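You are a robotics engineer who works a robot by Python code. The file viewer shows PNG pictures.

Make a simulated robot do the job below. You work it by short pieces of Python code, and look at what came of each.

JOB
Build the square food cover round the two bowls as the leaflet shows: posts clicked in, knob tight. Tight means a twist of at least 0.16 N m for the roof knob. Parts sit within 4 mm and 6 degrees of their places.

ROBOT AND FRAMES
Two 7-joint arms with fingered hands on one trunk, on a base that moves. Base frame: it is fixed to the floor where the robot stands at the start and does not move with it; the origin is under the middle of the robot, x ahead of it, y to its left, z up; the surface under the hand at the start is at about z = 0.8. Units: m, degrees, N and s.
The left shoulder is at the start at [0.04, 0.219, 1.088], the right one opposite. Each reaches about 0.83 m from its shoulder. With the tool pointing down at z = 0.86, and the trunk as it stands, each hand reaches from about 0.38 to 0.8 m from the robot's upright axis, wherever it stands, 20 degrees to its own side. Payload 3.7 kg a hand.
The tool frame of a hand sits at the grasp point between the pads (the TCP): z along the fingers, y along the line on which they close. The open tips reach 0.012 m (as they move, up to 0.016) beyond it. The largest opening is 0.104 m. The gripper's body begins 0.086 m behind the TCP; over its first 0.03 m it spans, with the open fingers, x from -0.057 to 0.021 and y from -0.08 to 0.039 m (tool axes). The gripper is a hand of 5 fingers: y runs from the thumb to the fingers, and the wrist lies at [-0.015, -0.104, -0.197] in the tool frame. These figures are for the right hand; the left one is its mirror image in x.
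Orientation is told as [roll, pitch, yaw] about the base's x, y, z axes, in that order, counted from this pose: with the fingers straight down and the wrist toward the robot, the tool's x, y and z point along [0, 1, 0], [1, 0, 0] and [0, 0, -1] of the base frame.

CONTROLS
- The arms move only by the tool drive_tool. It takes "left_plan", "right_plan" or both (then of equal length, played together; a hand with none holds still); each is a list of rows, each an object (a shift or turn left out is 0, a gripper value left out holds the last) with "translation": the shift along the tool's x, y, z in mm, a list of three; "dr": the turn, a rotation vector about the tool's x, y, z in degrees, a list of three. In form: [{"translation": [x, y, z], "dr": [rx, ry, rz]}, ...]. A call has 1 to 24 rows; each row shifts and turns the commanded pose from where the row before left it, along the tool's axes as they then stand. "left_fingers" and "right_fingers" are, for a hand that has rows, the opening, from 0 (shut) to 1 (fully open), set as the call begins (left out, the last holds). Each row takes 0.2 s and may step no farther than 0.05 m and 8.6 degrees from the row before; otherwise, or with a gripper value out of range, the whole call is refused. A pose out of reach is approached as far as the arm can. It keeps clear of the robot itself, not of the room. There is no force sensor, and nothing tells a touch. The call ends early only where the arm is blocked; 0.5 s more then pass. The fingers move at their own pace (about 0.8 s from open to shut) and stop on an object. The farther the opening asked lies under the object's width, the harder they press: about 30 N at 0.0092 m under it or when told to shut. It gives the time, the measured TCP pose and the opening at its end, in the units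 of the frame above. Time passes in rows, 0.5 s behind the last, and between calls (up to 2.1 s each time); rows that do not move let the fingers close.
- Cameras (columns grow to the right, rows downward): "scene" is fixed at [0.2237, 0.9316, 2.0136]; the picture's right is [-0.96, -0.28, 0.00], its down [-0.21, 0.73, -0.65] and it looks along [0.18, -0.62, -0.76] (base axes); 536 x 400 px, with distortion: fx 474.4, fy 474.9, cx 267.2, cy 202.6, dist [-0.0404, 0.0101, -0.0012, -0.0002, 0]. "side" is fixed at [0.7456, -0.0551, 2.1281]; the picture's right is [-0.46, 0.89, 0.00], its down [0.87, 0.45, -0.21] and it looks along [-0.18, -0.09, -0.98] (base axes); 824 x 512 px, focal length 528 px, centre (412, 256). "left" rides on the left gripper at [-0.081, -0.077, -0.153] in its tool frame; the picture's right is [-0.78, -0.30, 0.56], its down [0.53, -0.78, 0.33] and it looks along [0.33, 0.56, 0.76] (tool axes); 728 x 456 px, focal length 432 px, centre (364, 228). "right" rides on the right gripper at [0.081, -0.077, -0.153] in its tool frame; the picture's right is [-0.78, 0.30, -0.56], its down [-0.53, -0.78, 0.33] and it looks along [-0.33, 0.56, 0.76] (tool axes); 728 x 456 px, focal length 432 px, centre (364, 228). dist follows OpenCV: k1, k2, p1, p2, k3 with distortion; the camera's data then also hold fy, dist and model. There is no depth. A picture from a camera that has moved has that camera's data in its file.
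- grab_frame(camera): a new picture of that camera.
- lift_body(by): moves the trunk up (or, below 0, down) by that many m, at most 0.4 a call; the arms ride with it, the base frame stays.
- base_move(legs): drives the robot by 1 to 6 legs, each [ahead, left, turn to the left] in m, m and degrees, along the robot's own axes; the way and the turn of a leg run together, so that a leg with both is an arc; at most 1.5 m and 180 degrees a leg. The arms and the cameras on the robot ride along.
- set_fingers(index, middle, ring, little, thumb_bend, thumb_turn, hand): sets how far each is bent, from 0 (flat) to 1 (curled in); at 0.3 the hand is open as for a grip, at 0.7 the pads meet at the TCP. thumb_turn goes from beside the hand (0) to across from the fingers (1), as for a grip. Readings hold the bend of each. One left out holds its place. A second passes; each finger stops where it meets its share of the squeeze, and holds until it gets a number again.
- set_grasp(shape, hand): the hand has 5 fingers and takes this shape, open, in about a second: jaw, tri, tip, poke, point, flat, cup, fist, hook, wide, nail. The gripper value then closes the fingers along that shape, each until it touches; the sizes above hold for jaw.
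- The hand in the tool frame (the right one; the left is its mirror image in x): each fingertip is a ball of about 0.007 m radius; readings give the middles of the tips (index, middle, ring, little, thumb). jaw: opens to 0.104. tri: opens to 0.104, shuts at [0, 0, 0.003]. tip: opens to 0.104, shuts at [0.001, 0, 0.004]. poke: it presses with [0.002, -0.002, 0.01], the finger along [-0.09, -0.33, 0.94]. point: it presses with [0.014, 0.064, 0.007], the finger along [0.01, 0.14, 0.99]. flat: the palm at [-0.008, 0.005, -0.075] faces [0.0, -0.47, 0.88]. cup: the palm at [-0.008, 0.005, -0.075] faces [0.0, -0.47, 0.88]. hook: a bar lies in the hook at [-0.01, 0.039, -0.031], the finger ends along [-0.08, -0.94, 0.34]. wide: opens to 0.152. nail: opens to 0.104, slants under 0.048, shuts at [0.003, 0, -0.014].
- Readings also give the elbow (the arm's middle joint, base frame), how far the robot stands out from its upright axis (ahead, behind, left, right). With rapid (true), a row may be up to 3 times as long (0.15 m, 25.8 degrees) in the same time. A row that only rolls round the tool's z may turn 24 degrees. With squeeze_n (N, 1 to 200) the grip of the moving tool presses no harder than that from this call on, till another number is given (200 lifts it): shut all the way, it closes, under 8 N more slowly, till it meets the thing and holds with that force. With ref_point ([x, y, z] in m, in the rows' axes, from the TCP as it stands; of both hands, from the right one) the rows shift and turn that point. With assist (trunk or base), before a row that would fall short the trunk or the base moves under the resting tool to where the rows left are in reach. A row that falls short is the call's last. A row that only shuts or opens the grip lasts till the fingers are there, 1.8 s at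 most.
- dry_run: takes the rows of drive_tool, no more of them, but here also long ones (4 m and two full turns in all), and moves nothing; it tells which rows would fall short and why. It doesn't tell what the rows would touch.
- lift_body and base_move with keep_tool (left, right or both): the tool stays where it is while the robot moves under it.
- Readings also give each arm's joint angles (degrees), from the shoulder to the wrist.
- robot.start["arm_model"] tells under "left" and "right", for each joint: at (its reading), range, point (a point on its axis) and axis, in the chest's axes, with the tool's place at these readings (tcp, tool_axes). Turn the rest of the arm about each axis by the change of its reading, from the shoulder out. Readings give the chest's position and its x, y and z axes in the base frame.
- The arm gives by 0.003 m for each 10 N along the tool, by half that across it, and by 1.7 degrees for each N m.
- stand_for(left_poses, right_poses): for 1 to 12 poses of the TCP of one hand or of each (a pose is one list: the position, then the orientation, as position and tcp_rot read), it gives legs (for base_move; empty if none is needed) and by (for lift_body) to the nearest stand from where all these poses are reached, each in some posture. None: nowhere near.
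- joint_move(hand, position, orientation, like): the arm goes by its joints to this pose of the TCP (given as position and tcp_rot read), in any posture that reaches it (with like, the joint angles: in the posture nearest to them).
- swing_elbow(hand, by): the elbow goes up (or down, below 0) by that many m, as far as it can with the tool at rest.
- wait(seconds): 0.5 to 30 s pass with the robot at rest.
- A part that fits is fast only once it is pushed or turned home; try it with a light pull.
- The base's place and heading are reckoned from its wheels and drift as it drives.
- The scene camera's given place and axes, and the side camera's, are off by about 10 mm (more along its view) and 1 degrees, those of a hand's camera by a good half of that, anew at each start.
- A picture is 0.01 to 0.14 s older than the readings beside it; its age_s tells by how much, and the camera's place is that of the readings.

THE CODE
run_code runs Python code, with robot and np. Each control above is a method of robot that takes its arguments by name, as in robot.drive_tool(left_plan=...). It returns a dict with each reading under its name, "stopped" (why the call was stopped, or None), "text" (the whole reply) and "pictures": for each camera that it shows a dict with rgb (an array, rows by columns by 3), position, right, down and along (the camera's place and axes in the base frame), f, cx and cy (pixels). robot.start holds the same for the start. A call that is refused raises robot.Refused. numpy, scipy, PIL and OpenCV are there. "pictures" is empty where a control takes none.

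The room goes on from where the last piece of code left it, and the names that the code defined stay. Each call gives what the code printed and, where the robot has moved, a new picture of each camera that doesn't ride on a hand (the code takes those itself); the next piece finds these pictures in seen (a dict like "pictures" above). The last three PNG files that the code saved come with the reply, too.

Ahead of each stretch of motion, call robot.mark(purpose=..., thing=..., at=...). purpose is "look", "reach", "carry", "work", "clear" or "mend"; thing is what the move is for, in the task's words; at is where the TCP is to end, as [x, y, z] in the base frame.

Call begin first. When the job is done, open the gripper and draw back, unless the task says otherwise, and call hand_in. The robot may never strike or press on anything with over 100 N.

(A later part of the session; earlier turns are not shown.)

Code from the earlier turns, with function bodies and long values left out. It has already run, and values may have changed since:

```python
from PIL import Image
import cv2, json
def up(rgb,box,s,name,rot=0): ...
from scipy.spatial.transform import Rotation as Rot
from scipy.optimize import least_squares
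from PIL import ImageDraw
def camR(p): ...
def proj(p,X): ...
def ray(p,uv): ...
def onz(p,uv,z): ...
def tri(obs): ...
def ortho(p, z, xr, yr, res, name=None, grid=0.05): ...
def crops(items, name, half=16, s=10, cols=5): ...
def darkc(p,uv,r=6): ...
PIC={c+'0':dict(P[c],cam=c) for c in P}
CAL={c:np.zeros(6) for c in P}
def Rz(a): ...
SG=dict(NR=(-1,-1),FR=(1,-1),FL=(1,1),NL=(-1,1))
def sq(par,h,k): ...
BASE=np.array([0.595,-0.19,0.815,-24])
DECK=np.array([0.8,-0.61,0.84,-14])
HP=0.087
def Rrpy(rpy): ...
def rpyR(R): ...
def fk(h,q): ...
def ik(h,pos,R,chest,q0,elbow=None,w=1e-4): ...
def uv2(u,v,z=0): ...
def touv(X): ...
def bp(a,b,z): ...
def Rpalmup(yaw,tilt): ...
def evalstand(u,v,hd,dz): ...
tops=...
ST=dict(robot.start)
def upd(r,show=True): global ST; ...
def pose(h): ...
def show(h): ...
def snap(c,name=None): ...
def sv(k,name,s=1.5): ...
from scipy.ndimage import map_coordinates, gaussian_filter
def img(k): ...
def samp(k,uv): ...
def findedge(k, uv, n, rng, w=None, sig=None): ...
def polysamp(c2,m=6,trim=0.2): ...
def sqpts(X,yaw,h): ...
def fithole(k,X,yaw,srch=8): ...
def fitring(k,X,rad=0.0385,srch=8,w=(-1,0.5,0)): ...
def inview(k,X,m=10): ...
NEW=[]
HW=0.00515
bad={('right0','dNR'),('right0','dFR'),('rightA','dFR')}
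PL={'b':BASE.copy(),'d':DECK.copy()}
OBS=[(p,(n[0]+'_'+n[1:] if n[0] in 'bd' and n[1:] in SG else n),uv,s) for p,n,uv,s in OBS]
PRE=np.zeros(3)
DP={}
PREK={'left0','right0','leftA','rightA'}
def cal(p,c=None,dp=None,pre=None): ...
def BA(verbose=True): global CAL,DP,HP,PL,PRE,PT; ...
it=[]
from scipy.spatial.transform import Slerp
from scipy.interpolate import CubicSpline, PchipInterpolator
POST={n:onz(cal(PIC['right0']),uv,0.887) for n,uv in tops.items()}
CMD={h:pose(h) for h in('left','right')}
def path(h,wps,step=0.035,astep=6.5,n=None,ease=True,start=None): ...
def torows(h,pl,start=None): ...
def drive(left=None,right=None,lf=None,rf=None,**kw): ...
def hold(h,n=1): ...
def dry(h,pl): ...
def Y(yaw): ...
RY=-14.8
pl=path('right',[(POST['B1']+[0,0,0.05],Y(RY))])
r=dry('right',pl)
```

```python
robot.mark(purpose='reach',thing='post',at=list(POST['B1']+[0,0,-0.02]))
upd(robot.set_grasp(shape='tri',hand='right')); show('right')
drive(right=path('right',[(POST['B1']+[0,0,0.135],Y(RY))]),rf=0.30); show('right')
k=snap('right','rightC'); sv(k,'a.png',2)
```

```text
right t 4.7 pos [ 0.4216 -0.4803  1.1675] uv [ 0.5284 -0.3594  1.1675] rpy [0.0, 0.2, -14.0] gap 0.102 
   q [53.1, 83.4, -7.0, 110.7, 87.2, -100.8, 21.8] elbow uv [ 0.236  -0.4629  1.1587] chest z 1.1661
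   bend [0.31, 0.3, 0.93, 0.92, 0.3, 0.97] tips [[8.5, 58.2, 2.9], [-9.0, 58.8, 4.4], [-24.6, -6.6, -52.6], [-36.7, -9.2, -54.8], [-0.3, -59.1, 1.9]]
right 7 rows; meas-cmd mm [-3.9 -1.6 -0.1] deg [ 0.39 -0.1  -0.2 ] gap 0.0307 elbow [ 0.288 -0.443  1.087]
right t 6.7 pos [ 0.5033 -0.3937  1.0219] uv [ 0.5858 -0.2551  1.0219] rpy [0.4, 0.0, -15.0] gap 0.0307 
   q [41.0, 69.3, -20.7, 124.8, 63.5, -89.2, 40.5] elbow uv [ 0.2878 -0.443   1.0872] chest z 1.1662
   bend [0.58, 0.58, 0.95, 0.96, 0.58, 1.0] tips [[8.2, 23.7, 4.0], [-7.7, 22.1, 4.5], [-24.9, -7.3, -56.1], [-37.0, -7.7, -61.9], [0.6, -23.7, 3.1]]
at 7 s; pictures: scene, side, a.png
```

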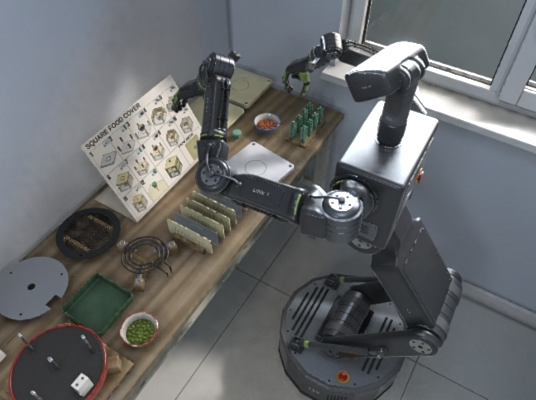

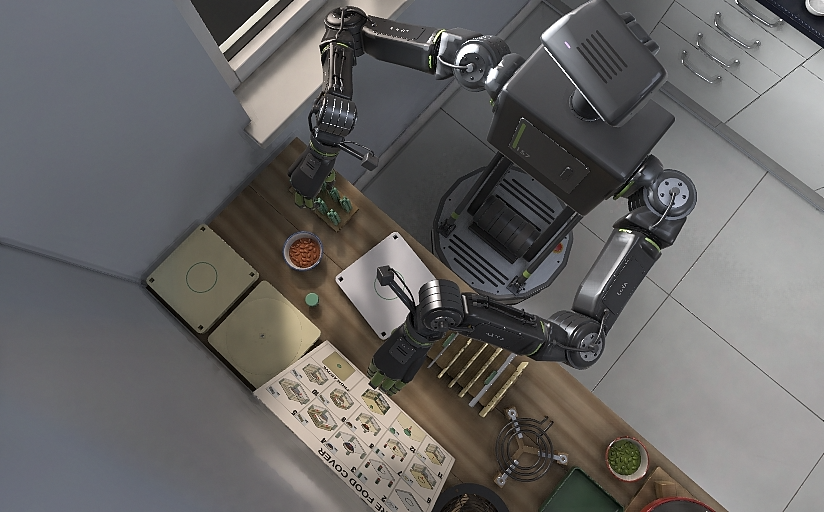

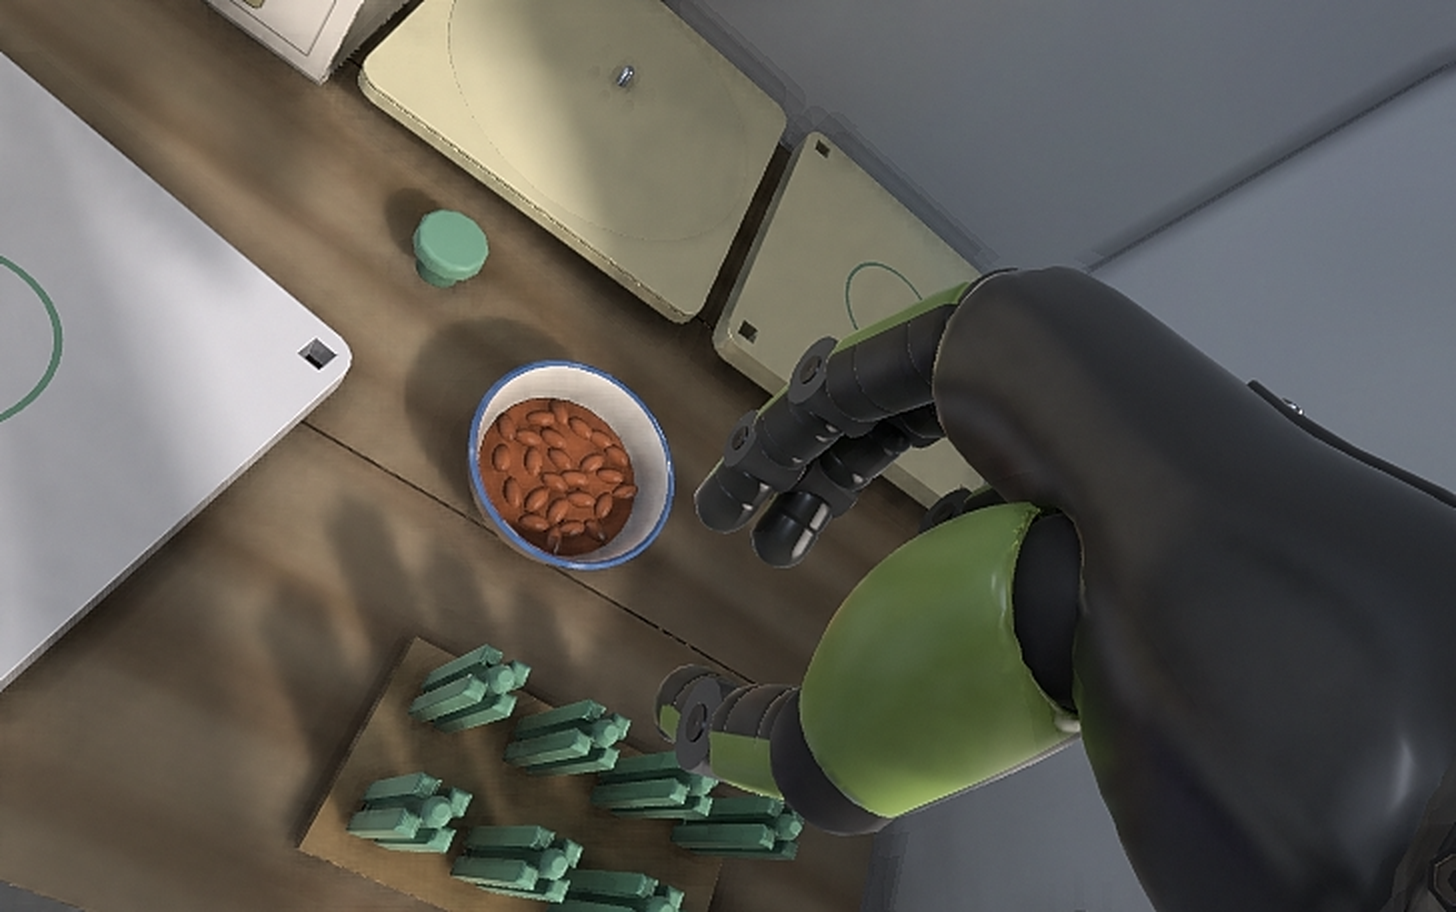

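```python
show('right')
r=upd(robot.base_move(legs=[[0.0,0.08,0]],keep_tool='right')); show('right'); show('left'); print(ST['robot x, y, heading'])
snap('right','rightD');snap('left','leftD'); sv('rightD','a.png',1.5)
```

```text
right t 6.7 pos [ 0.5033 -0.3937  1.0219] uv [ 0.5858 -0.2551  1.0219] rpy [0.4, 0.0, -15.0] gap 0.0307 
   q [41.0, 69.3, -20.7, 124.8, 63.5, -89.2, 40.5] elbow uv [ 0.2878 -0.443   1.0872] chest z 1.1662
   bend [0.58, 0.58, 0.95, 0.96, 0.58, 1.0] tips [[8.2, 23.7, 4.0], [-7.7, 22.1, 4.5], [-24.9, -7.3, -56.1], [-37.0, -7.7, -61.9], [0.6, -23.7, 3.1]]
right t 9.0 pos [ 0.5047 -0.3935  1.0214] uv [ 0.5871 -0.2546  1.0214] rpy [0.0, -0.1, -15.0] gap 0.0307 
   q [26.0, 86.2, -12.8, 116.1, 74.8, -70.6, 29.6] elbow uv [ 0.2216 -0.3849  1.1498] chest z 1.1656
   bend [0.58, 0.58, 0.95, 0.96, 0.58, 1.0] tips [[8.2, 23.7, 4.0], [-7.7, 22.1, 4.5], [-24.9, -7.3, -56.1], [-37.0, -7.7, -61.9], [0.6, -23.7, 3.1]]
left t 9.0 pos [ 0.7547 -0.0151  1.1088] uv [0.7344 0.1743 1.1088] rpy [0.1, 0.1, -14.1] gap 0.1036 
   q [86.4, 9.0, -55.8, 77.7, 44.4, -101.4, 51.3] elbow uv [0.5002 0.4043 1.1587] chest z 1.1656
   bend [0.3, 0.3, 0.3, 0.3, 0.3, 0.97] tips [[-5.6, 57.9, 2.9], [11.9, 59.4, 3.9], [27.4, 59.1, 0.5], [43.3, 57.7, -18.5], [0.1, -58.9, 1.5]]
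[0.1798, 0.1073, -14.1]
at 9 s; pictures: scene, side, a.png
```

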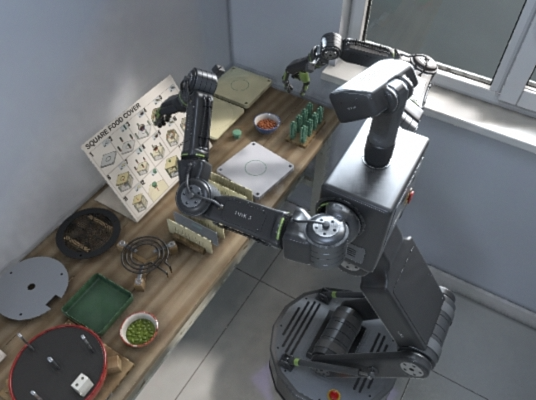

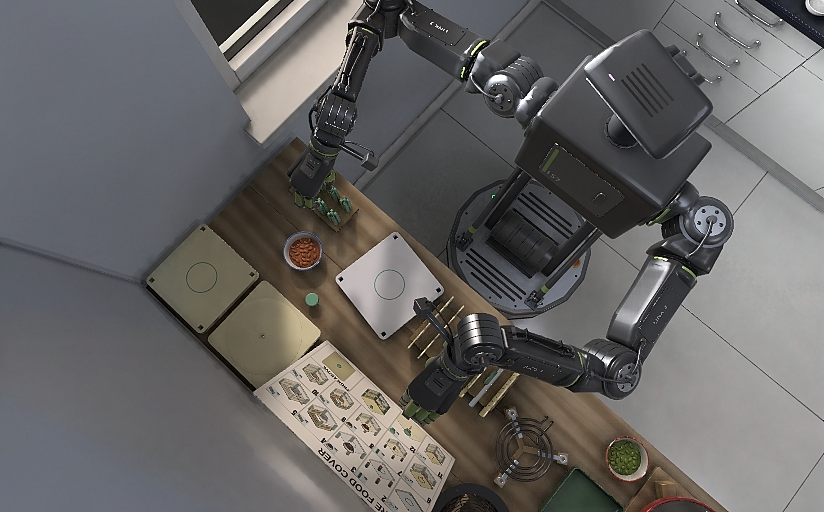

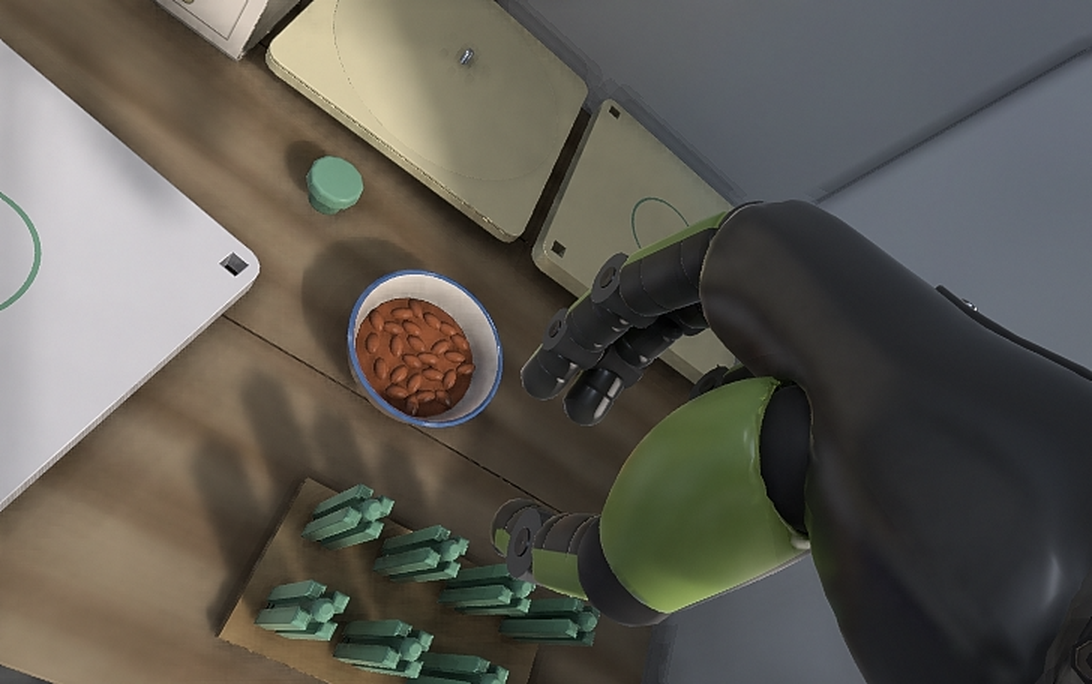

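```python
def tpose(k,h=None):
    s=PIC[k]['st']; h=h or PIC[k]['cam']; return np.array(s[h+'_position'],float),Rrpy(s[h+'_tcp_rot'])
def view(k,box,s,name,lines=(),pts=(),balls=(),gain=1.0,cp=None):
    p=cp or cal(PIC[k]); x0,y0,x1,y1=[int(b) for b in box]
    rgb=PIC[k]['rgb'] if gain==1 else (255*(PIC[k]['rgb']/255.)**(1/gain)).astype(np.uint8)
    im=Image.fromarray(rgb).crop((x0,y0,x1,y1)).resize((int((x1-x0)*s),int((y1-y0)*s)),Image.BICUBIC); d=ImageDraw.Draw(im,'RGBA')
    T=lambda X:(proj(p,X)-[x0,y0])*s
    st=10 if x1-x0<260 else 50
    for u in range(x0,x1):
        if u%st==0: d.line([((u-x0)*s,0),((u-x0)*s,8)],fill=(255,255,0)); d.text(((u-x0)*s+1,8),str(u),fill=(255,255,0))
    for v in range(y0,y1):
        if v%st==0: d.line([(0,(v-y0)*s),(8,(v-y0)*s)],fill=(255,255,0)); d.text((9,(v-y0)*s-5),str(v),fill=(255,255,0))
    for L_ in lines:
        col=(255,0,0,200)
        if isinstance(L_,tuple): L_,col=L_
        d.line([tuple(x) for x in T(np.array(L_))],fill=col)
    for X in pts:
        x,y=T(X); d.line([(x-5,y),(x+5,y)],fill=(255,0,255)); d.line([(x,y-5),(x,y+5)],fill=(255,0,255))
    for X,r in balls:
        dv=X-p['position']; dv/=np.linalg.norm(dv); e1=np.cross(dv,[0.3,0.2,1]); e1/=np.linalg.norm(e1); e2=np.cross(dv,e1); a=np.linspace(0,2*np.pi,40)
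        d.line([tuple(x) for x in T(X+r*(np.outer(np.cos(a),e1)+np.outer(np.sin(a),e2)))],fill=(0,255,255,200))
    if name: im.save(name)
    return im
def tipballs(k,h=None,idx=(0,1,4)):
    h=h or PIC[k]['cam']; p,R=tpose(k,h); t=np.array(PIC[k]['st'][h+'_fingertips']); return [(p+R@t[i],0.007) for i in idx]
def loop(P_): return np.vstack([P_,P_[:1]])
def circ(X,r,R=np.eye(3)):
    a=np.linspace(0,2*np.pi,49); return X+np.c_[r*np.cos(a),r*np.sin(a),0*a]@R.T
PW=0.009; PEG=0.007; PH=0.068
def postlines(top,R):
    # top = peg top centre
    o=[circ(top,0.0022,R)]
    c=np.array([[-1,-1],[1,-1],[1,1],[-1,1]])*PW
    A=top+np.c_[c,np.full(4,-PEG)]@R.T; B=top+np.c_[c,np.full(4,-PEG-PH)]@R.T
    return o+[loop(A),loop(B)]+[np.array([A[i],B[i]]) for i in range(4)]
Ls=sum([postlines(POST[n],Rz(RY)) for n in POST],[])
view('rightD',(150,220,430,456),5,'a.png',lines=Ls,balls=tipballs('rightD'),gain=1.5)
view('rightC',(150,220,430,456),5,'b.png',lines=Ls,balls=tipballs('rightC'),gain=1.5)
for k in ['rightC','rightD']:
    for n in ['b_FR','d_NL','d_FL']:
        uv,hw,s=fithole(k,PT[n],PL[n[0]][3],10); print(k,n,uv,uv-proj(cal(PIC[k]),PT[n]),hw,s)
```

```text
rightC b_FR [158.7977 177.0949] [-0.8847 -0.0428] 0.005298093521183541 45.0
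rightC d_NL [374.1378 165.817 ] [-0.1001 -0.0161] 0.005112939244432934 45.0
rightC d_FL [411.2737  74.6277] [ 0.1749 -0.0327] 0.005103795260822821 44.84764792204686
rightD b_FR [156.1502 176.2633] [-1.5827  1.1228] 0.005271511888423163 45.0
rightD d_NL [372.4995 166.0599] [-1.2007  0.9003] 0.005212968612337055 45.0
rightD d_FL [409.7967  74.8692] [-1.052   0.9116] 0.00513293080580877 44.96739948742057
at 9 s; pictures: a.png, b.png
```

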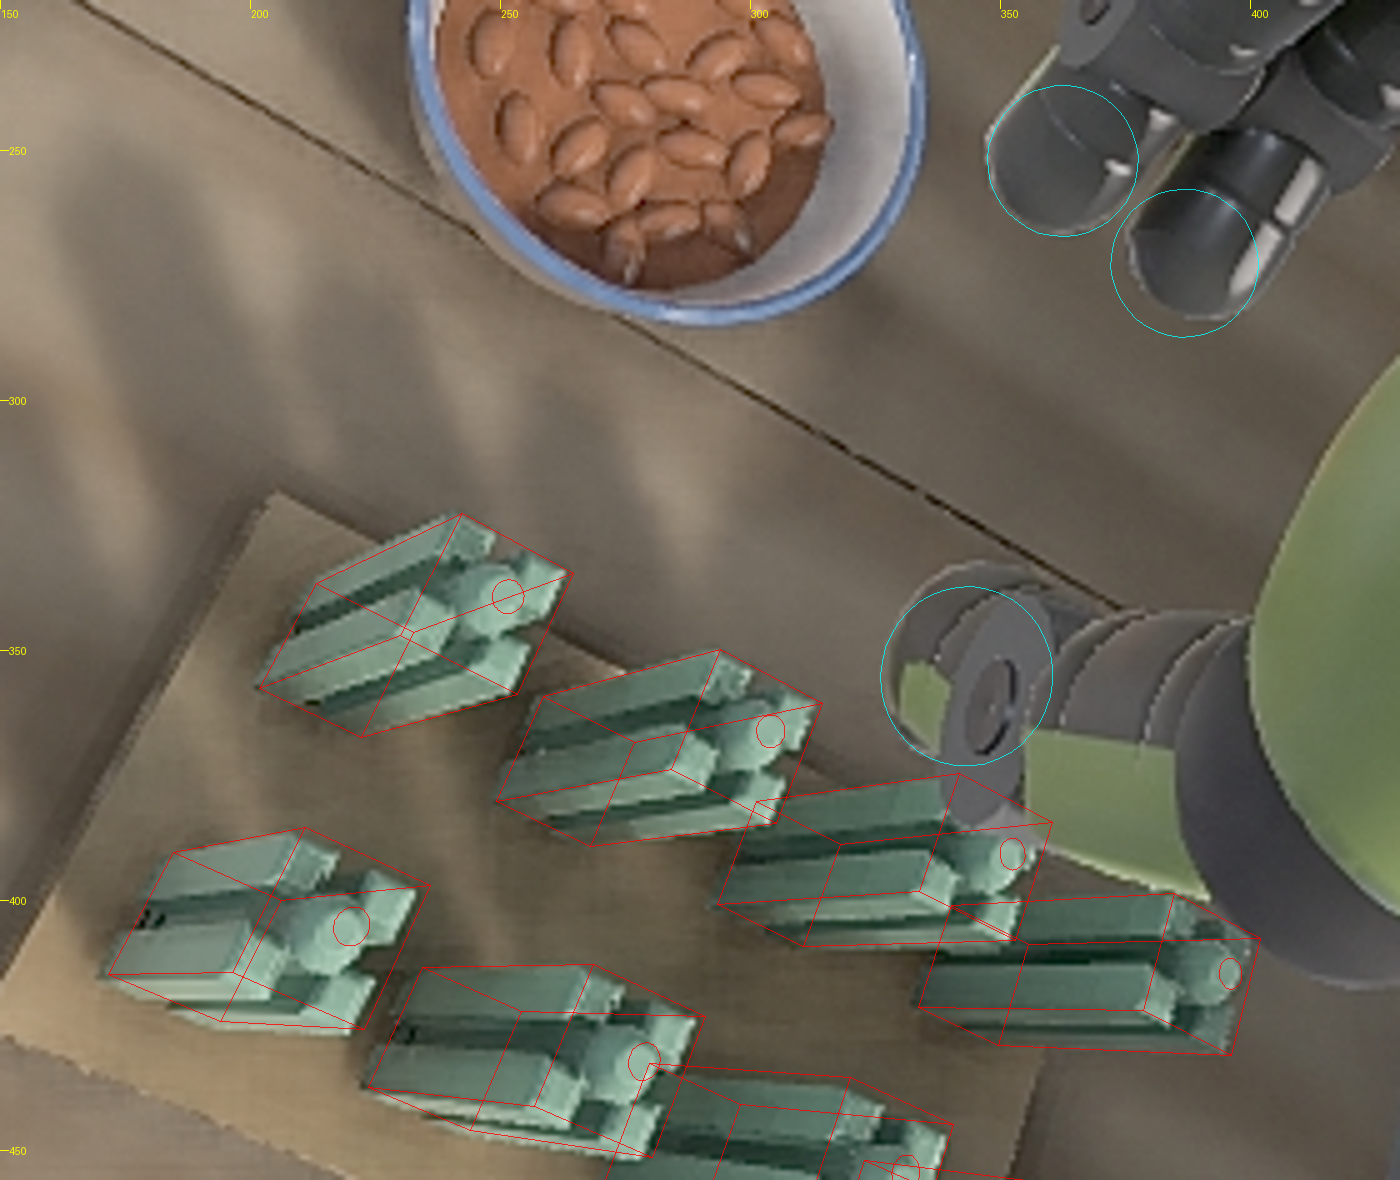

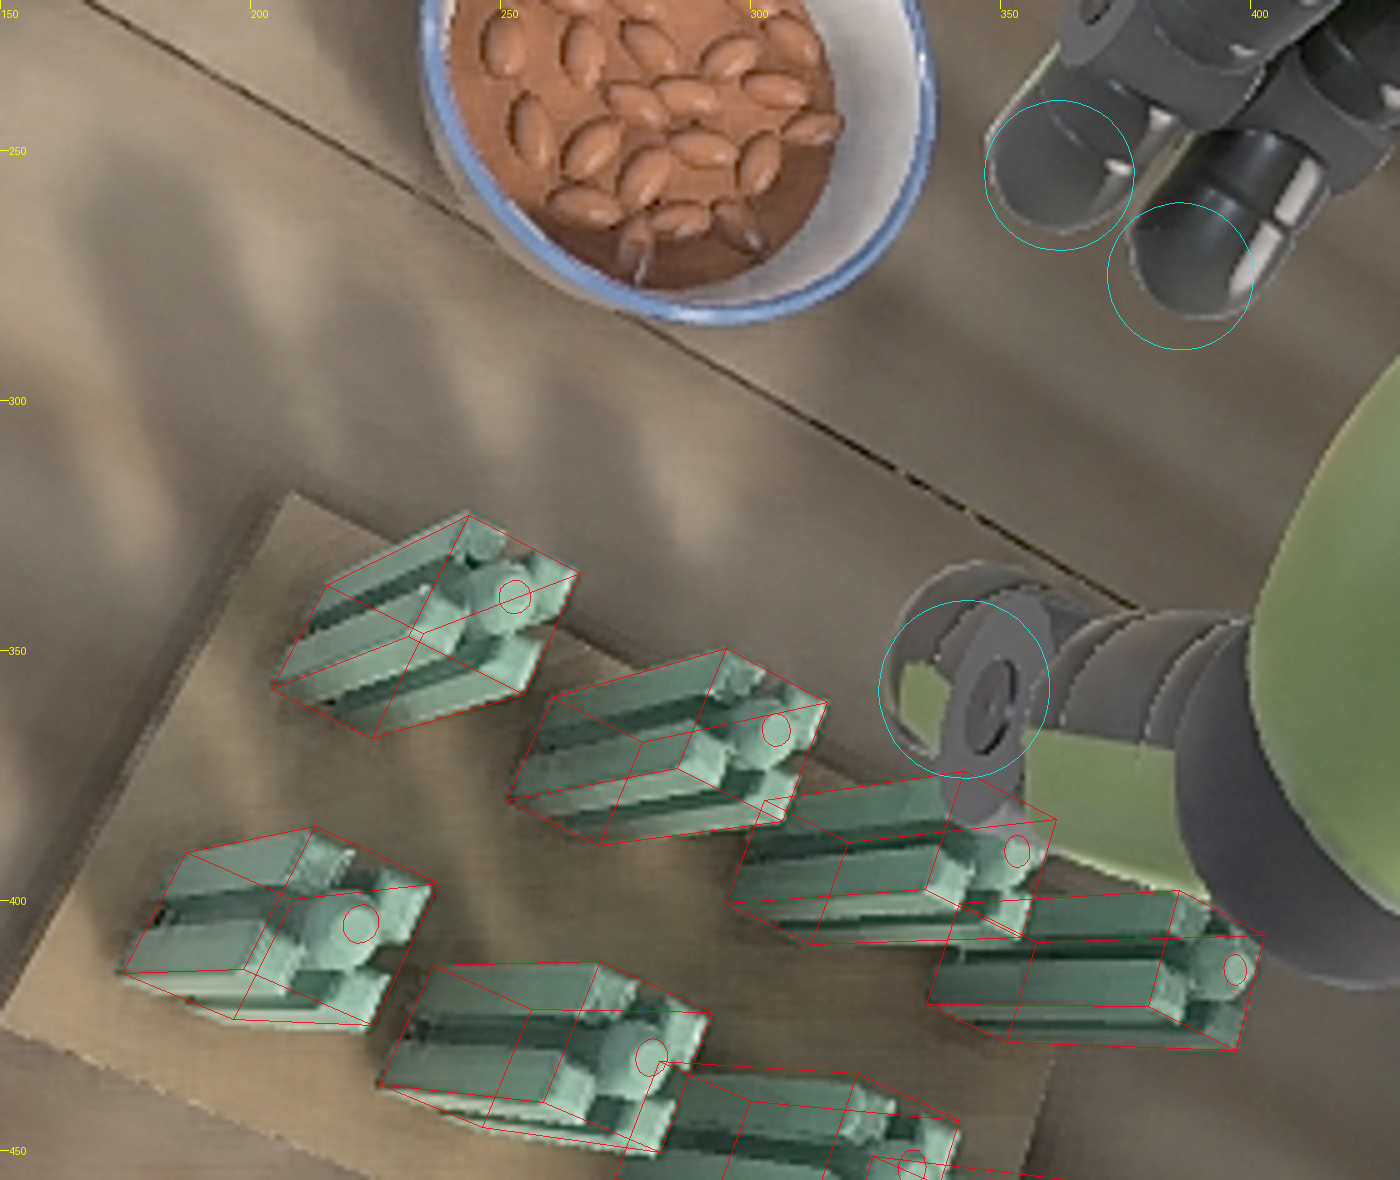

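```python
for k in PIC:
    if PIC[k]['cam'] in('left','right'):
        if 'st' not in PIC[k]: PIC[k]['st']={a:b for a,b in robot.start.items() if a not in('pictures','text','arm_model')}
        p,R=tpose(k); c=PIC[k]; s=c['st']; h=c['cam']
        fp,fR,_=fk(h,s[h+'_joint angles']); cR=np.array(s['chest axes']).T; fp=cR@fp+s['chest position']; fR=cR@fR
        print(k,(R.T@(c['position']-p)*1000).round(1),(R.T@c['along']).round(4),(R.T@c['right']).round(4),'fk',(fR.T@(c['position']-fp)*1000).round(1))
print(PIC['rightD']['position'].tolist(),PIC['rightD']['along'].tolist())
```

```text
left0 [ -82.6  -76.8 -152.4] [0.3335 0.5569 0.7606] [-0.776 -0.296  0.557] fk [ -85.2  -74.6 -149.8]
right0 [  80.6  -76.4 -153.5] [-0.3329  0.5564  0.7613] [-0.7775  0.2948 -0.5554] fk [  78.3  -73.8 -150.6]
leftA [ -82.2  -75.6 -152.5] [0.3352 0.5567 0.76  ] [-0.7757 -0.2949  0.5581] fk [ -84.6  -73.4 -152.2]
rightA [  80.1  -76.2 -152.7] [-0.3338  0.5552  0.7619] [-0.776   0.297  -0.5565] fk [  78.   -74.5 -152.3]
leftB [ -81.5  -76.7 -151.4] [0.3354 0.5569 0.7598] [-0.7756 -0.2948  0.5583] fk [ -84.2  -74.  -150.3]
rightB [  80.1  -77.3 -151.8] [-0.3343  0.5563  0.7608] [-0.7772  0.2939 -0.5563] fk [  78.2  -74.  -151.1]
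rightC [  81.9  -76.2 -153.5] [-0.3338  0.5559  0.7612] [-0.7765  0.2957 -0.5565] fk [  78.5  -76.4 -151.5]
rightD [  80.9  -76.7 -151.9] [-0.3336  0.5559  0.7614] [-0.7755  0.2973 -0.5569] fk [  78.5  -74.3 -150. ]
leftD [ -81.8  -74.2 -152.4] [0.335  0.556  0.7606] [-0.7759 -0.2953  0.5576] fk [ -84.4  -73.2 -150.4]
[0.4513, -0.2954, 1.1732] [0.4519, -0.4665, -0.7604]
at 9 s; pictures: none, as the robot has not moved
```

```python
def mount(h):
    sg=1 if h=='right' else -1
    al=np.array([-0.334*sg,0.556,0.761]); ri=np.array([-0.776,0.296*sg,-0.5567*sg]); al/=np.linalg.norm(al); ri-=al*(ri@al); ri/=np.linalg.norm(ri)
    return np.array([0.081*sg,-0.0767,-0.1527]),np.array([ri,np.cross(al,ri),al])
def toolcam(h,c=None):
    t,M=mount(h); return cal(dict(cam=h,position=t,right=M[0],down=M[1],along=M[2],f=432.3,cx=364.,cy=228.),c)
def tpose(k,h=None):
    p=PIC[k]
    if h is not None and h!=p['cam']:
        s=p['st']; return np.array(s[h+'_position'],float),Rrpy(s[h+'_tcp_rot'])
    c=cal(p); tc=toolcam(p['cam']); R=camR(c).T@camR(tc); return c['position']-R@tc['position'],R
TIPO=[('right',np.array([8.0,23.2,4.0])/1000,(361.4,252.2),1.5),('right',np.array([-8.2,22.7,4.5])/1000,(389.2,270),1.5),('right',np.array([0.3,-23.2,3.1])/1000,(345,352),2.5)]
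def BA(verbose=True):
    global CAL,PT,PL,HP,PRE,DP
    isp=lambda n:'_' in n and n.split('_')[0] in PL
    free=sorted({n for _,n,_,_ in OBS if not isp(n)}); pics=sorted({o[0] for o in OBS}); hp=[k for k in pics if PIC[k]['cam'] in('left','right')]
    pls=list(PL)
    x0=[CAL[c] for c in CAL]+[PRE,[HP]]+[PL[n] for n in pls]+[DP.get(k,np.zeros(6)) for k in hp]
    for n in free: x0.append(PT[n] if n in PT else tri([(cal(PIC[p]),uv) for p,m,uv,_ in OBS if m==n])[0])
    x0=np.concatenate(x0); i1=28+4*len(pls); i2=i1+6*len(hp)
    G={k:[o for o in OBS if o[0]==k] for k in pics}; UV={k:np.array([o[2] for o in G[k]]) for k in pics}; SD={k:np.array([[o[3]] for o in G[k]]) for k in pics}
    def un(x):
        cl={c:x[6*i:6*i+6] for i,c in enumerate(CAL)}; pl={n:x[28+4*i:32+4*i] for i,n in enumerate(pls)}
        dp={k:x[i1+6*i:i1+6*i+6] for i,k in enumerate(hp)}; pt={n:x[i2+3*i:i2+3*i+3] for i,n in enumerate(free)}
        for n in pl:
            c,s=np.cos(np.radians(pl[n][3]))*x[27],np.sin(np.radians(pl[n][3]))*x[27]
            for k,(a,b) in SG.items(): pt[n+'_'+k]=pl[n][:3]+np.array([c*a-s*b,s*a+c*b,0])
        return cl,x[24:27],x[27],pl,dp,pt
    def res(x):
        cl,pre,h,pl,dp,pt=un(x); r=[]
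        for k in pics: r.append(((proj(cal(PIC[k],cl[PIC[k]['cam']],dp.get(k),pre),np.array([pt[o[1]] for o in G[k]]))-UV[k])/SD[k]).ravel())
        for c in cl: r.append(cl[c]/((1 if c in('scene','side') else 0.55)*np.array([.007,.007,.012,.011,.011,.011])))
        r.append(pre/np.array([.003,.003,.006]))
        for k in hp: r.append(dp[k]/np.array([.0005]*3+[.001]*3)/(1.8 if k[-1] in 'BC' else 1))
        for n in pl: r.append((pl[n]-PL[n])/np.array([.1,.1,.1,20]))
        tc={h:toolcam(h,cl[h]) for h in('left','right')}
        for h,X,uv,s in TIPO: r.append((proj(tc[h],X)-uv)/s)
        return np.concatenate(r)
    s=least_squares(res,x0,loss='soft_l1',f_scale=2.5,x_scale='jac',max_nfev=12,ftol=1e-5)
    CAL,PRE,HP,PL,DP,pt=un(s.x); PT.update(pt)
    sd=np.sqrt(np.diag(np.linalg.inv(s.jac.T@s.jac)))
    if verbose:
        for i,c in enumerate(CAL): print(c,(CAL[c][:3]*1000).round(1),np.degrees(CAL[c][3:]).round(2),'sd',(sd[6*i:6*i+3]*1000).round(1),np.degrees(sd[6*i+3:6*i+6]).round(2))
        print('pre',PRE,'HP',HP,sd[27],'dp rms',np.std([DP[k] for k in hp],0)*1000)
    for i,n in enumerate(pls): print(n,PL[n],sd[28+4*i:32+4*i])
    r=res(s.x); j=0
    for k in pics:
        for o in G[k]:
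            if np.abs(r[j:j+2]).max()>2.2: print('  res',k,o[1],r[j:j+2]*o[3])
            j+=2
def addholes(k,names,srch=8,minS=38):
    for n in names:
        if not inview(k,PT[n],14): continue
        uv,hw,s=fithole(k,PT[n],PL[n.split('_')[0]][3],srch); ok=s>minS and abs(hw/HW-1)<0.1
        print(k,n,uv.round(1),(uv-proj(cal(PIC[k]),PT[n])).round(2),round(hw*2000,1),round(s),'' if ok else 'REJ')
        if ok: OBS.append((k,n,tuple(uv),0.25))
for k in ['rightC','rightD']: addholes(k,['b_FR','d_NL','d_FL'])
addholes('leftD',['b_FL'])
for n,(a,b) in dict(B1=(500,597),B2=(766,731),B3=(1008,855),B4=(1224,973),F1=(342,932),F2=(638,1064)).items():
    OBS.append(('rightD','peg'+n,(150+a/5,220+b/5),0.6)); OBS.append(('right0','peg'+n,tops[n],0.6))
BA()
for n in POST:
    if 'peg'+n in PT: print(n,touv(PT['peg'+n]))
print(tpose('rightD'),CMD['right'][0])
```

```text
rightC b_FR [158.8 177.1] [-0.88 -0.04] 10.6 45 
rightC d_NL [374.1 165.8] [-0.1  -0.02] 10.2 45 
rightC d_FL [411.3  74.6] [ 0.17 -0.03] 10.2 45 
rightD b_FR [156.2 176.3] [-1.58  1.12] 10.5 45 
rightD d_NL [372.5 166.1] [-1.2  0.9] 10.4 45 
rightD d_FL [409.8  74.9] [-1.05  0.91] 10.3 45 
leftD b_FL [700.5 308.1] [-0.53 -0.35] 10.4 45 
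scene [-2.6  1.2  1.6] [-0.07  0.29  0.11] sd [5.9 5.4 8. ] [0.18 0.2  0.27]
side [ 0.7 -2.9  0.7] [-0.31  0.21  0.36] sd [5.6 5.9 4.8] [0.26 0.24 0.2 ]
left [-0.  -0.2  1.6] [-0.53  0.17 -0.15] sd [2.4 2.4 3. ] [0.28 0.26 0.22]
right [-0.8  2.4 -1.7] [-0.03  0.1  -0.17] sd [0.6 0.8 2.9] [0.14 0.12 0.16]
pre [ 0.0001 -0.0001  0.0006] HP 0.08717220046310951 0.00035668779333395377 dp rms [0.2512 0.2623 0.315  0.4625 0.6726 0.4456]
b [  0.5921  -0.1915   0.8169 -24.6002] [0.0016 0.0016 0.0033 0.1999]
d [  0.788   -0.6111   0.8391 -14.8883] [0.0022 0.0024 0.0032 0.1984]
B1 [ 0.5891 -0.2525  0.884 ]
B2 [ 0.5892 -0.2957  0.8843]
B3 [ 0.5891 -0.3391  0.8848]
B4 [ 0.5884 -0.3826  0.8841]
F1 [ 0.5442 -0.2523  0.8851]
F2 [ 0.544  -0.2956  0.8848]
(array([ 0.5051, -0.3936,  1.021 ]), array([[ 0.2579,  0.9662,  0.0021],
       [ 0.9662, -0.2579, -0.0009],
       [-0.0003,  0.0022, -1.    ]])) [ 0.5072 -0.3921  1.022 ]
at 9 s; pictures: none, as the robot has not moved
```

```python
for n in POST: POST[n]=PT['peg'+n].copy() if 'peg'+n in PT else onz(cal(PIC['right0']),tops[n],0.8845)
def sync(h,k): CMD[h]=tpose(k)
sync('right','rightD')
drive(right=path('right',[(POST['B1']+[0,0,0.02],Y(RY))]),rf=0.24); show('right')
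k=snap('right'); print(k,tpose(k)[0]-CMD['right'][0],rpyR(tpose(k)[1]))
Ls=sum([postlines(POST[n],Rz(RY)) for n in POST],[])
view(k,(200,200,480,440),5,'a.png',lines=Ls,balls=tipballs(k),gain=1.5); sv(k,'b.png')
```

```text
right 5 rows; meas-cmd mm [0.4 2.6 2.8] deg [-0.05 -0.19 -0.2 ] gap 0.023 elbow [ 0.217 -0.385  1.14 ]
right t 11.1 pos [ 0.5075 -0.3894  0.9068] uv [ 0.5888 -0.2499  0.9068] rpy [0.0, -0.2, -15.0] gap 0.023 
   q [13.1, 85.9, -22.2, 116.1, 60.6, -52.1, 37.3] elbow uv [ 0.2169 -0.3855  1.1397] chest z 1.1657
   bend [0.6, 0.6, 0.95, 0.96, 0.61, 1.0] tips [[9.1, 20.4, 3.9], [-7.9, 20.3, 3.9], [-25.6, -6.9, -54.6], [-37.1, -7.4, -60.4], [-0.7, -20.9, 2.4]]
right10 [-0.0006  0.0012  0.0032] [ -0.1439  -0.2002 -15.0521]
at 11 s; pictures: scene, side, a.png, b.png
```

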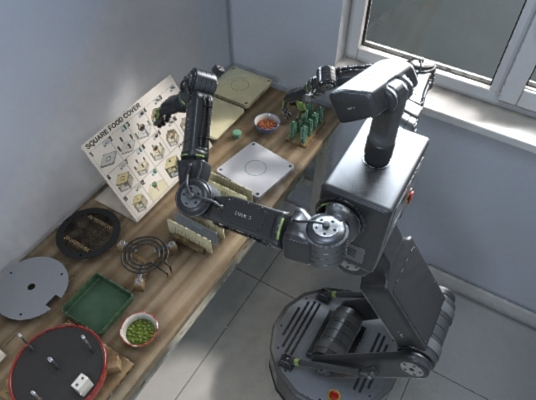

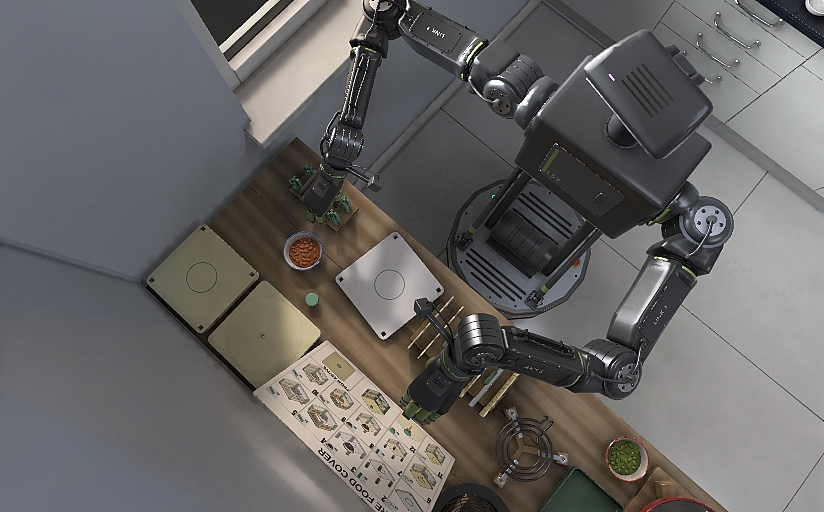

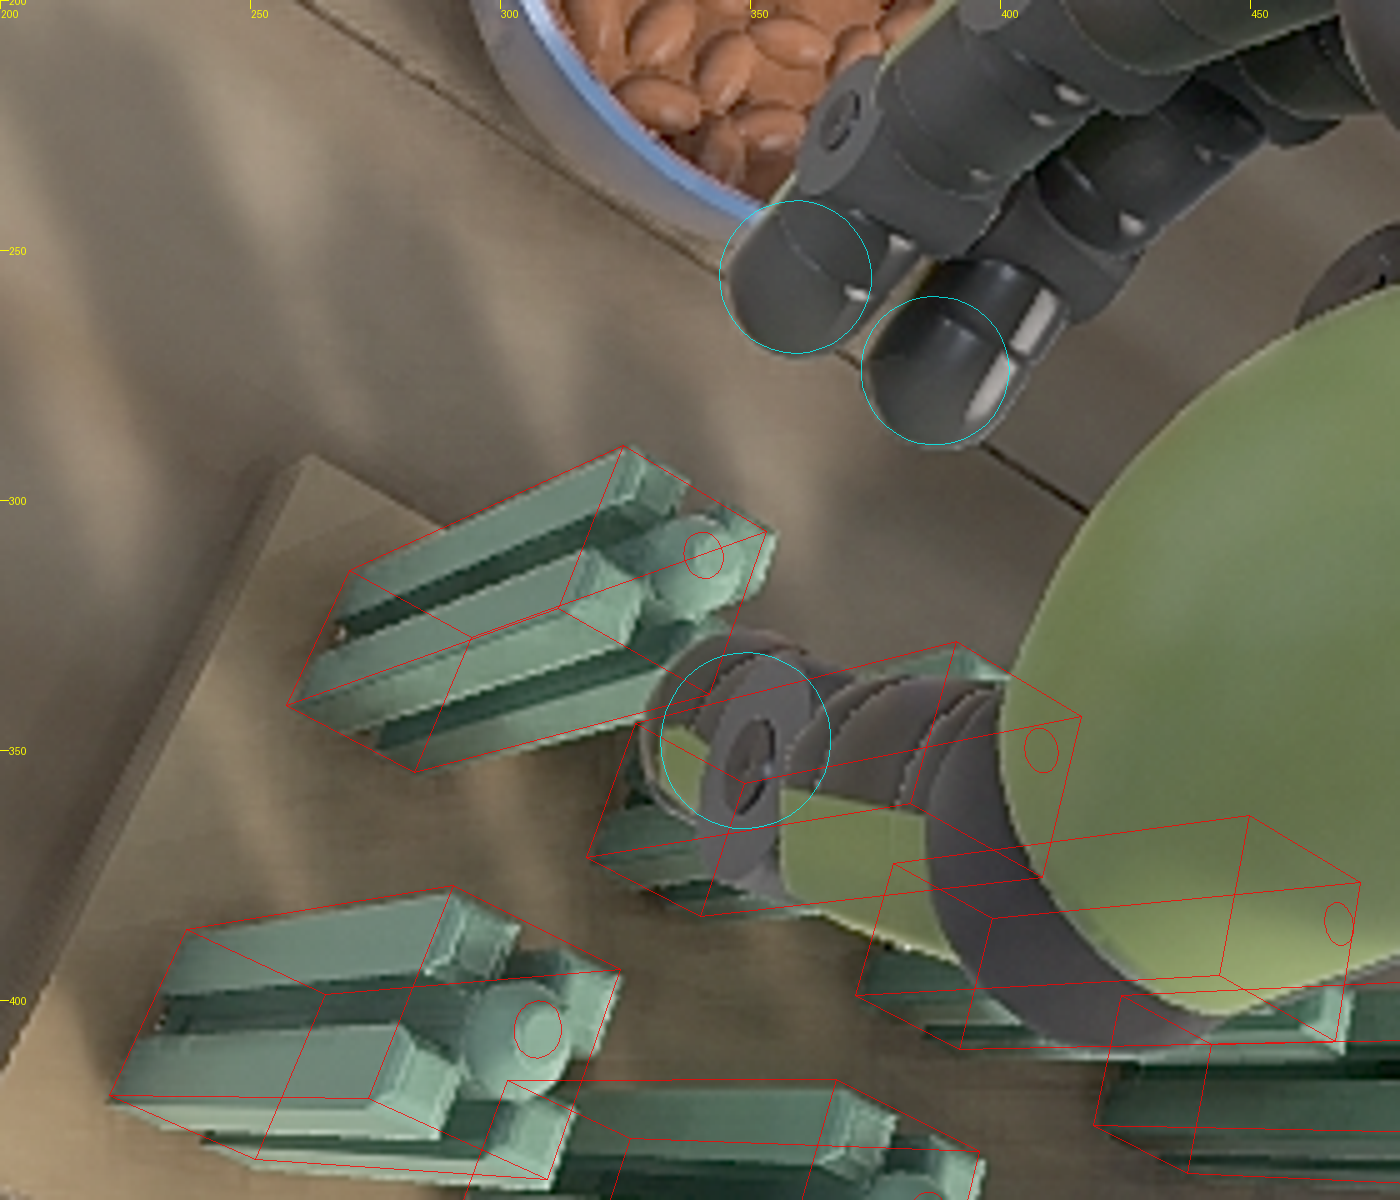

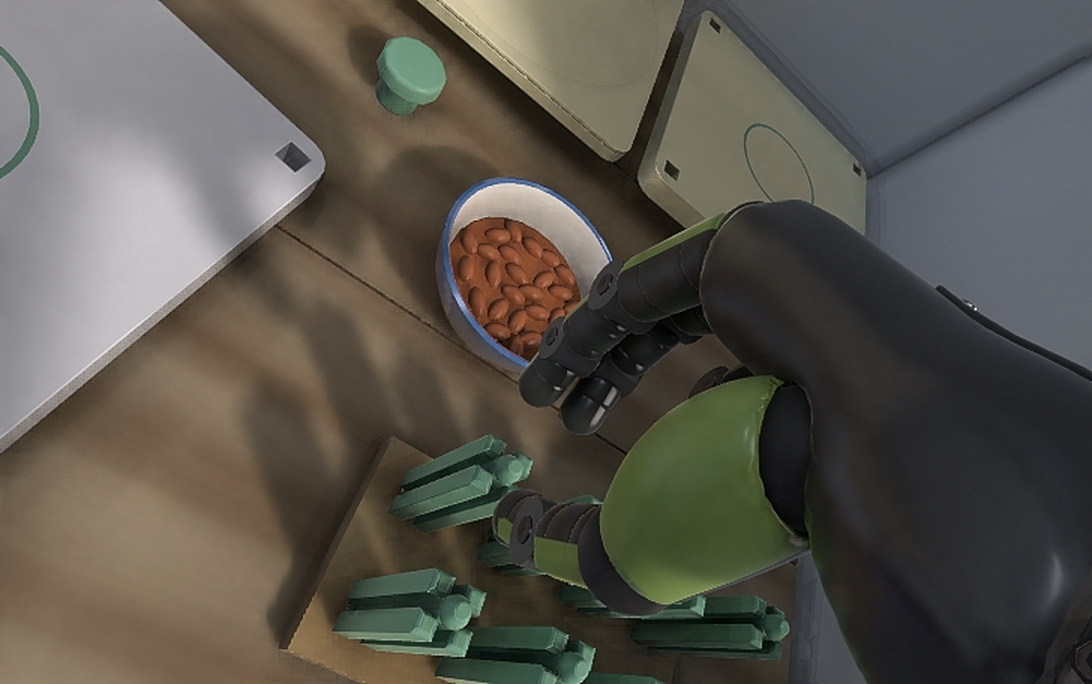

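```python
def segsamp(segs,step=0.003):
    A=[];D=[]
    for a,b in segs:
        a=np.array(a,float);b=np.array(b,float); L_=np.linalg.norm(b-a); n=max(2,int(L_/step)+1)
        for t in np.linspace(0,1,n): A.append(a+t*(b-a)); D.append((b-a)/L_)
    return np.array(A),np.array(D)
def edgefit(views,model,x0,sd,rngs=(4,2.5,1.5,1.5),gmin=3,sig=0.35,mask=None,verbose=True,extra=None):
    # views: list of (key,cam); model(x,key,cam)->(points,dirs)
    x=np.array(x0,float); x0=x.copy(); sd=np.array(sd,float)
    for rg in rngs:
        M=[]
        for k,cp in views:
            out=model(x,k,cp); X,D=out[:2]; uv=proj(cp,X); t=proj(cp,X+1e-4*D)-uv; t/=np.linalg.norm(t,axis=1)[:,None]; n=np.c_[t[:,1],-t[:,0]]
            d,g=findedge(k,uv,n,rg); w=np.clip((g-gmin)/8,0,1)**0.5
            if mask is not None: w=w*mask(k,uv)
            M.append((uv+d[:,None]*n,n,w))
        def res(x):
            r=[(x-x0)/sd]
            for (k,cp),(m,n,w) in zip(views,M): r.append(((proj(cp,model(x,k,cp)[0])-m)*n).sum(1)*w/sig)
            if extra: r.append(extra(x))
            return np.concatenate(r)
        npri=len(x)
        def loss(z):
            r=np.empty((3,len(z))); r[0]=np.log1p(z); r[1]=1/(1+z); r[2]=-r[1]**2
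            r[0,:npri]=z[:npri]; r[1,:npri]=1; r[2,:npri]=0; return r
        s=least_squares(res,x,loss=loss,f_scale=1.5 if rg<3 else 3,x_scale=sd,max_nfev=25); x=s.x
    r=res(x)[len(x):]; W=np.concatenate([m[2] for m in M]); r=r[:len(W)]
    cov=np.sqrt(np.diag(np.linalg.pinv(s.jac.T@s.jac)))
    if verbose: print('  fit: n',len(W),'used',(W>0.3).sum(),'inl',((np.abs(r)<1.6)&(W>0.3)).sum(),'medres px',(np.median(np.abs(r[W>0.3]))*sig).round(2))
    global LASTM; LASTM=M
    return x,cov
GW=0.0022
def postedges(top,R,cp,pw=None,gw=None,ph=None,z0=-0.004,bottom=True):
    pw=pw or PW; gw=gw or GW; ph=ph or PH
    c=R.T@(cp['position']-top); sx,sy=np.sign(c[0]),np.sign(c[1]); zt=-PEG; zb=-PEG-ph; segs=[]
    vx,vy=abs(c[0])>0.02,abs(c[1])>0.02
    E=[(sx*pw,-sy*pw),(-sx*pw,sy*pw),(sx*pw,sy*pw)]
    if vx: E+=[(sx*pw,gw),(sx*pw,-gw)]
    if vy: E+=[(gw,sy*pw),(-gw,sy*pw)]
    A=[];D=[]
    for x,y in E:
        for t in np.linspace(0.07,0.96,16): A.append((x,y,zt-t*ph));D.append((0,0,1))
    if bottom:
        for s in(-1,1):
            for t in (0.25,0.5,0.75):
                q=s*(gw+t*(pw-gw)); A+= [(sx*pw,q,zb),(q,sy*pw,zb)]; D+=[(0,1,0),(1,0,0)]
    return top+np.array(A)@R.T,np.array(D,float)@R.T
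def drawM(im,box,s,i=0):
    d=ImageDraw.Draw(im)
    for (u,v),w in zip(LASTM[i][0],LASTM[i][2]):
        if w>0.3: x,y=(u-box[0])*s,(v-box[1])*s; d.ellipse([x-1.5,y-1.5,x+1.5,y+1.5],fill=(255,255,0))
    return im
addholes('right10',['b_FR','d_NL','d_FL','d_FR'])
OBS.append(('right10','pegB1',(200+708/5,200+556/5),0.6));OBS.append(('right10','pegF1',(200+538/5,200+1030/5),0.6))
BA()
V=[(k,cal(PIC[k])) for k in('rightD','right10','right0','rightB')]
for n in('B1','F1'):
    top=PT['peg'+n]
    x,cv=edgefit(V,lambda x,k,cp:postedges(np.r_[x[:2],top[2]],Rz(x[2]),cp,x[3],x[4],x[5]),[top[0],top[1],RY,PW,GW,PH],[.002,.002,3,.001,.001,.004]); print(n,x,cv,top)
box=(215,280,375,445); im=view('right10',box,8,None,lines=postlines(np.r_[x[:2],top[2]],Rz(x[2])),gain=1.5); drawM(im,box,8,1).save('a.png')
```

```text
right10 b_FR [195.6 104.8] [1.25 0.81] 10.7 45 
right10 d_NL [447.9 113.8] [1.53 0.74] 10.5 45 
right10 d_FL [476.8  17.1] [1.67 0.85] 10.4 44 
right10 d_FR [571.5 113.7] [2.05 0.96] 10.1 41 
scene [-2.9  0.6  3.4] [-0.06  0.31  0.15] sd [5.9 5.3 7.5] [0.18 0.2  0.27]
side [ 0.6 -3.   2.4] [-0.29  0.22  0.42] sd [5.6 5.9 4.3] [0.26 0.24 0.2 ]
left [-0.  -0.1  1. ] [-0.55  0.2  -0.16] sd [2.4 2.4 2.8] [0.28 0.27 0.22]
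right [-0.6  2.5 -1.9] [ 0.    0.05 -0.16] sd [0.6 0.7 2.9] [0.13 0.09 0.15]
pre [ 0.0003  0.0002 -0.    ] HP 0.08701762167448183 0.0002698703487667972 dp rms [0.2487 0.2592 0.2654 0.4804 0.8388 0.5627]
b [  0.5916  -0.1916   0.818  -24.6194] [0.0015 0.0016 0.0029 0.1978]
d [  0.7867  -0.6104   0.8404 -14.9471] [0.0019 0.0021 0.0027 0.1934]
  fit: n 464 used 439 inl 379 medres px 0.3
B1 [  0.507   -0.3916 -13.7656   0.0092   0.0021   0.0663] [0.     0.     0.2096 0.     0.     0.0004] [ 0.5072 -0.3918  0.8842]
  fit: n 464 used 457 inl 367 medres px 0.32
F1 [  0.4633  -0.3799 -14.4139   0.0091   0.0022   0.0659] [0.     0.     0.1694 0.     0.     0.0004] [ 0.4639 -0.3805  0.8846]
at 11 s; pictures: a.png
```

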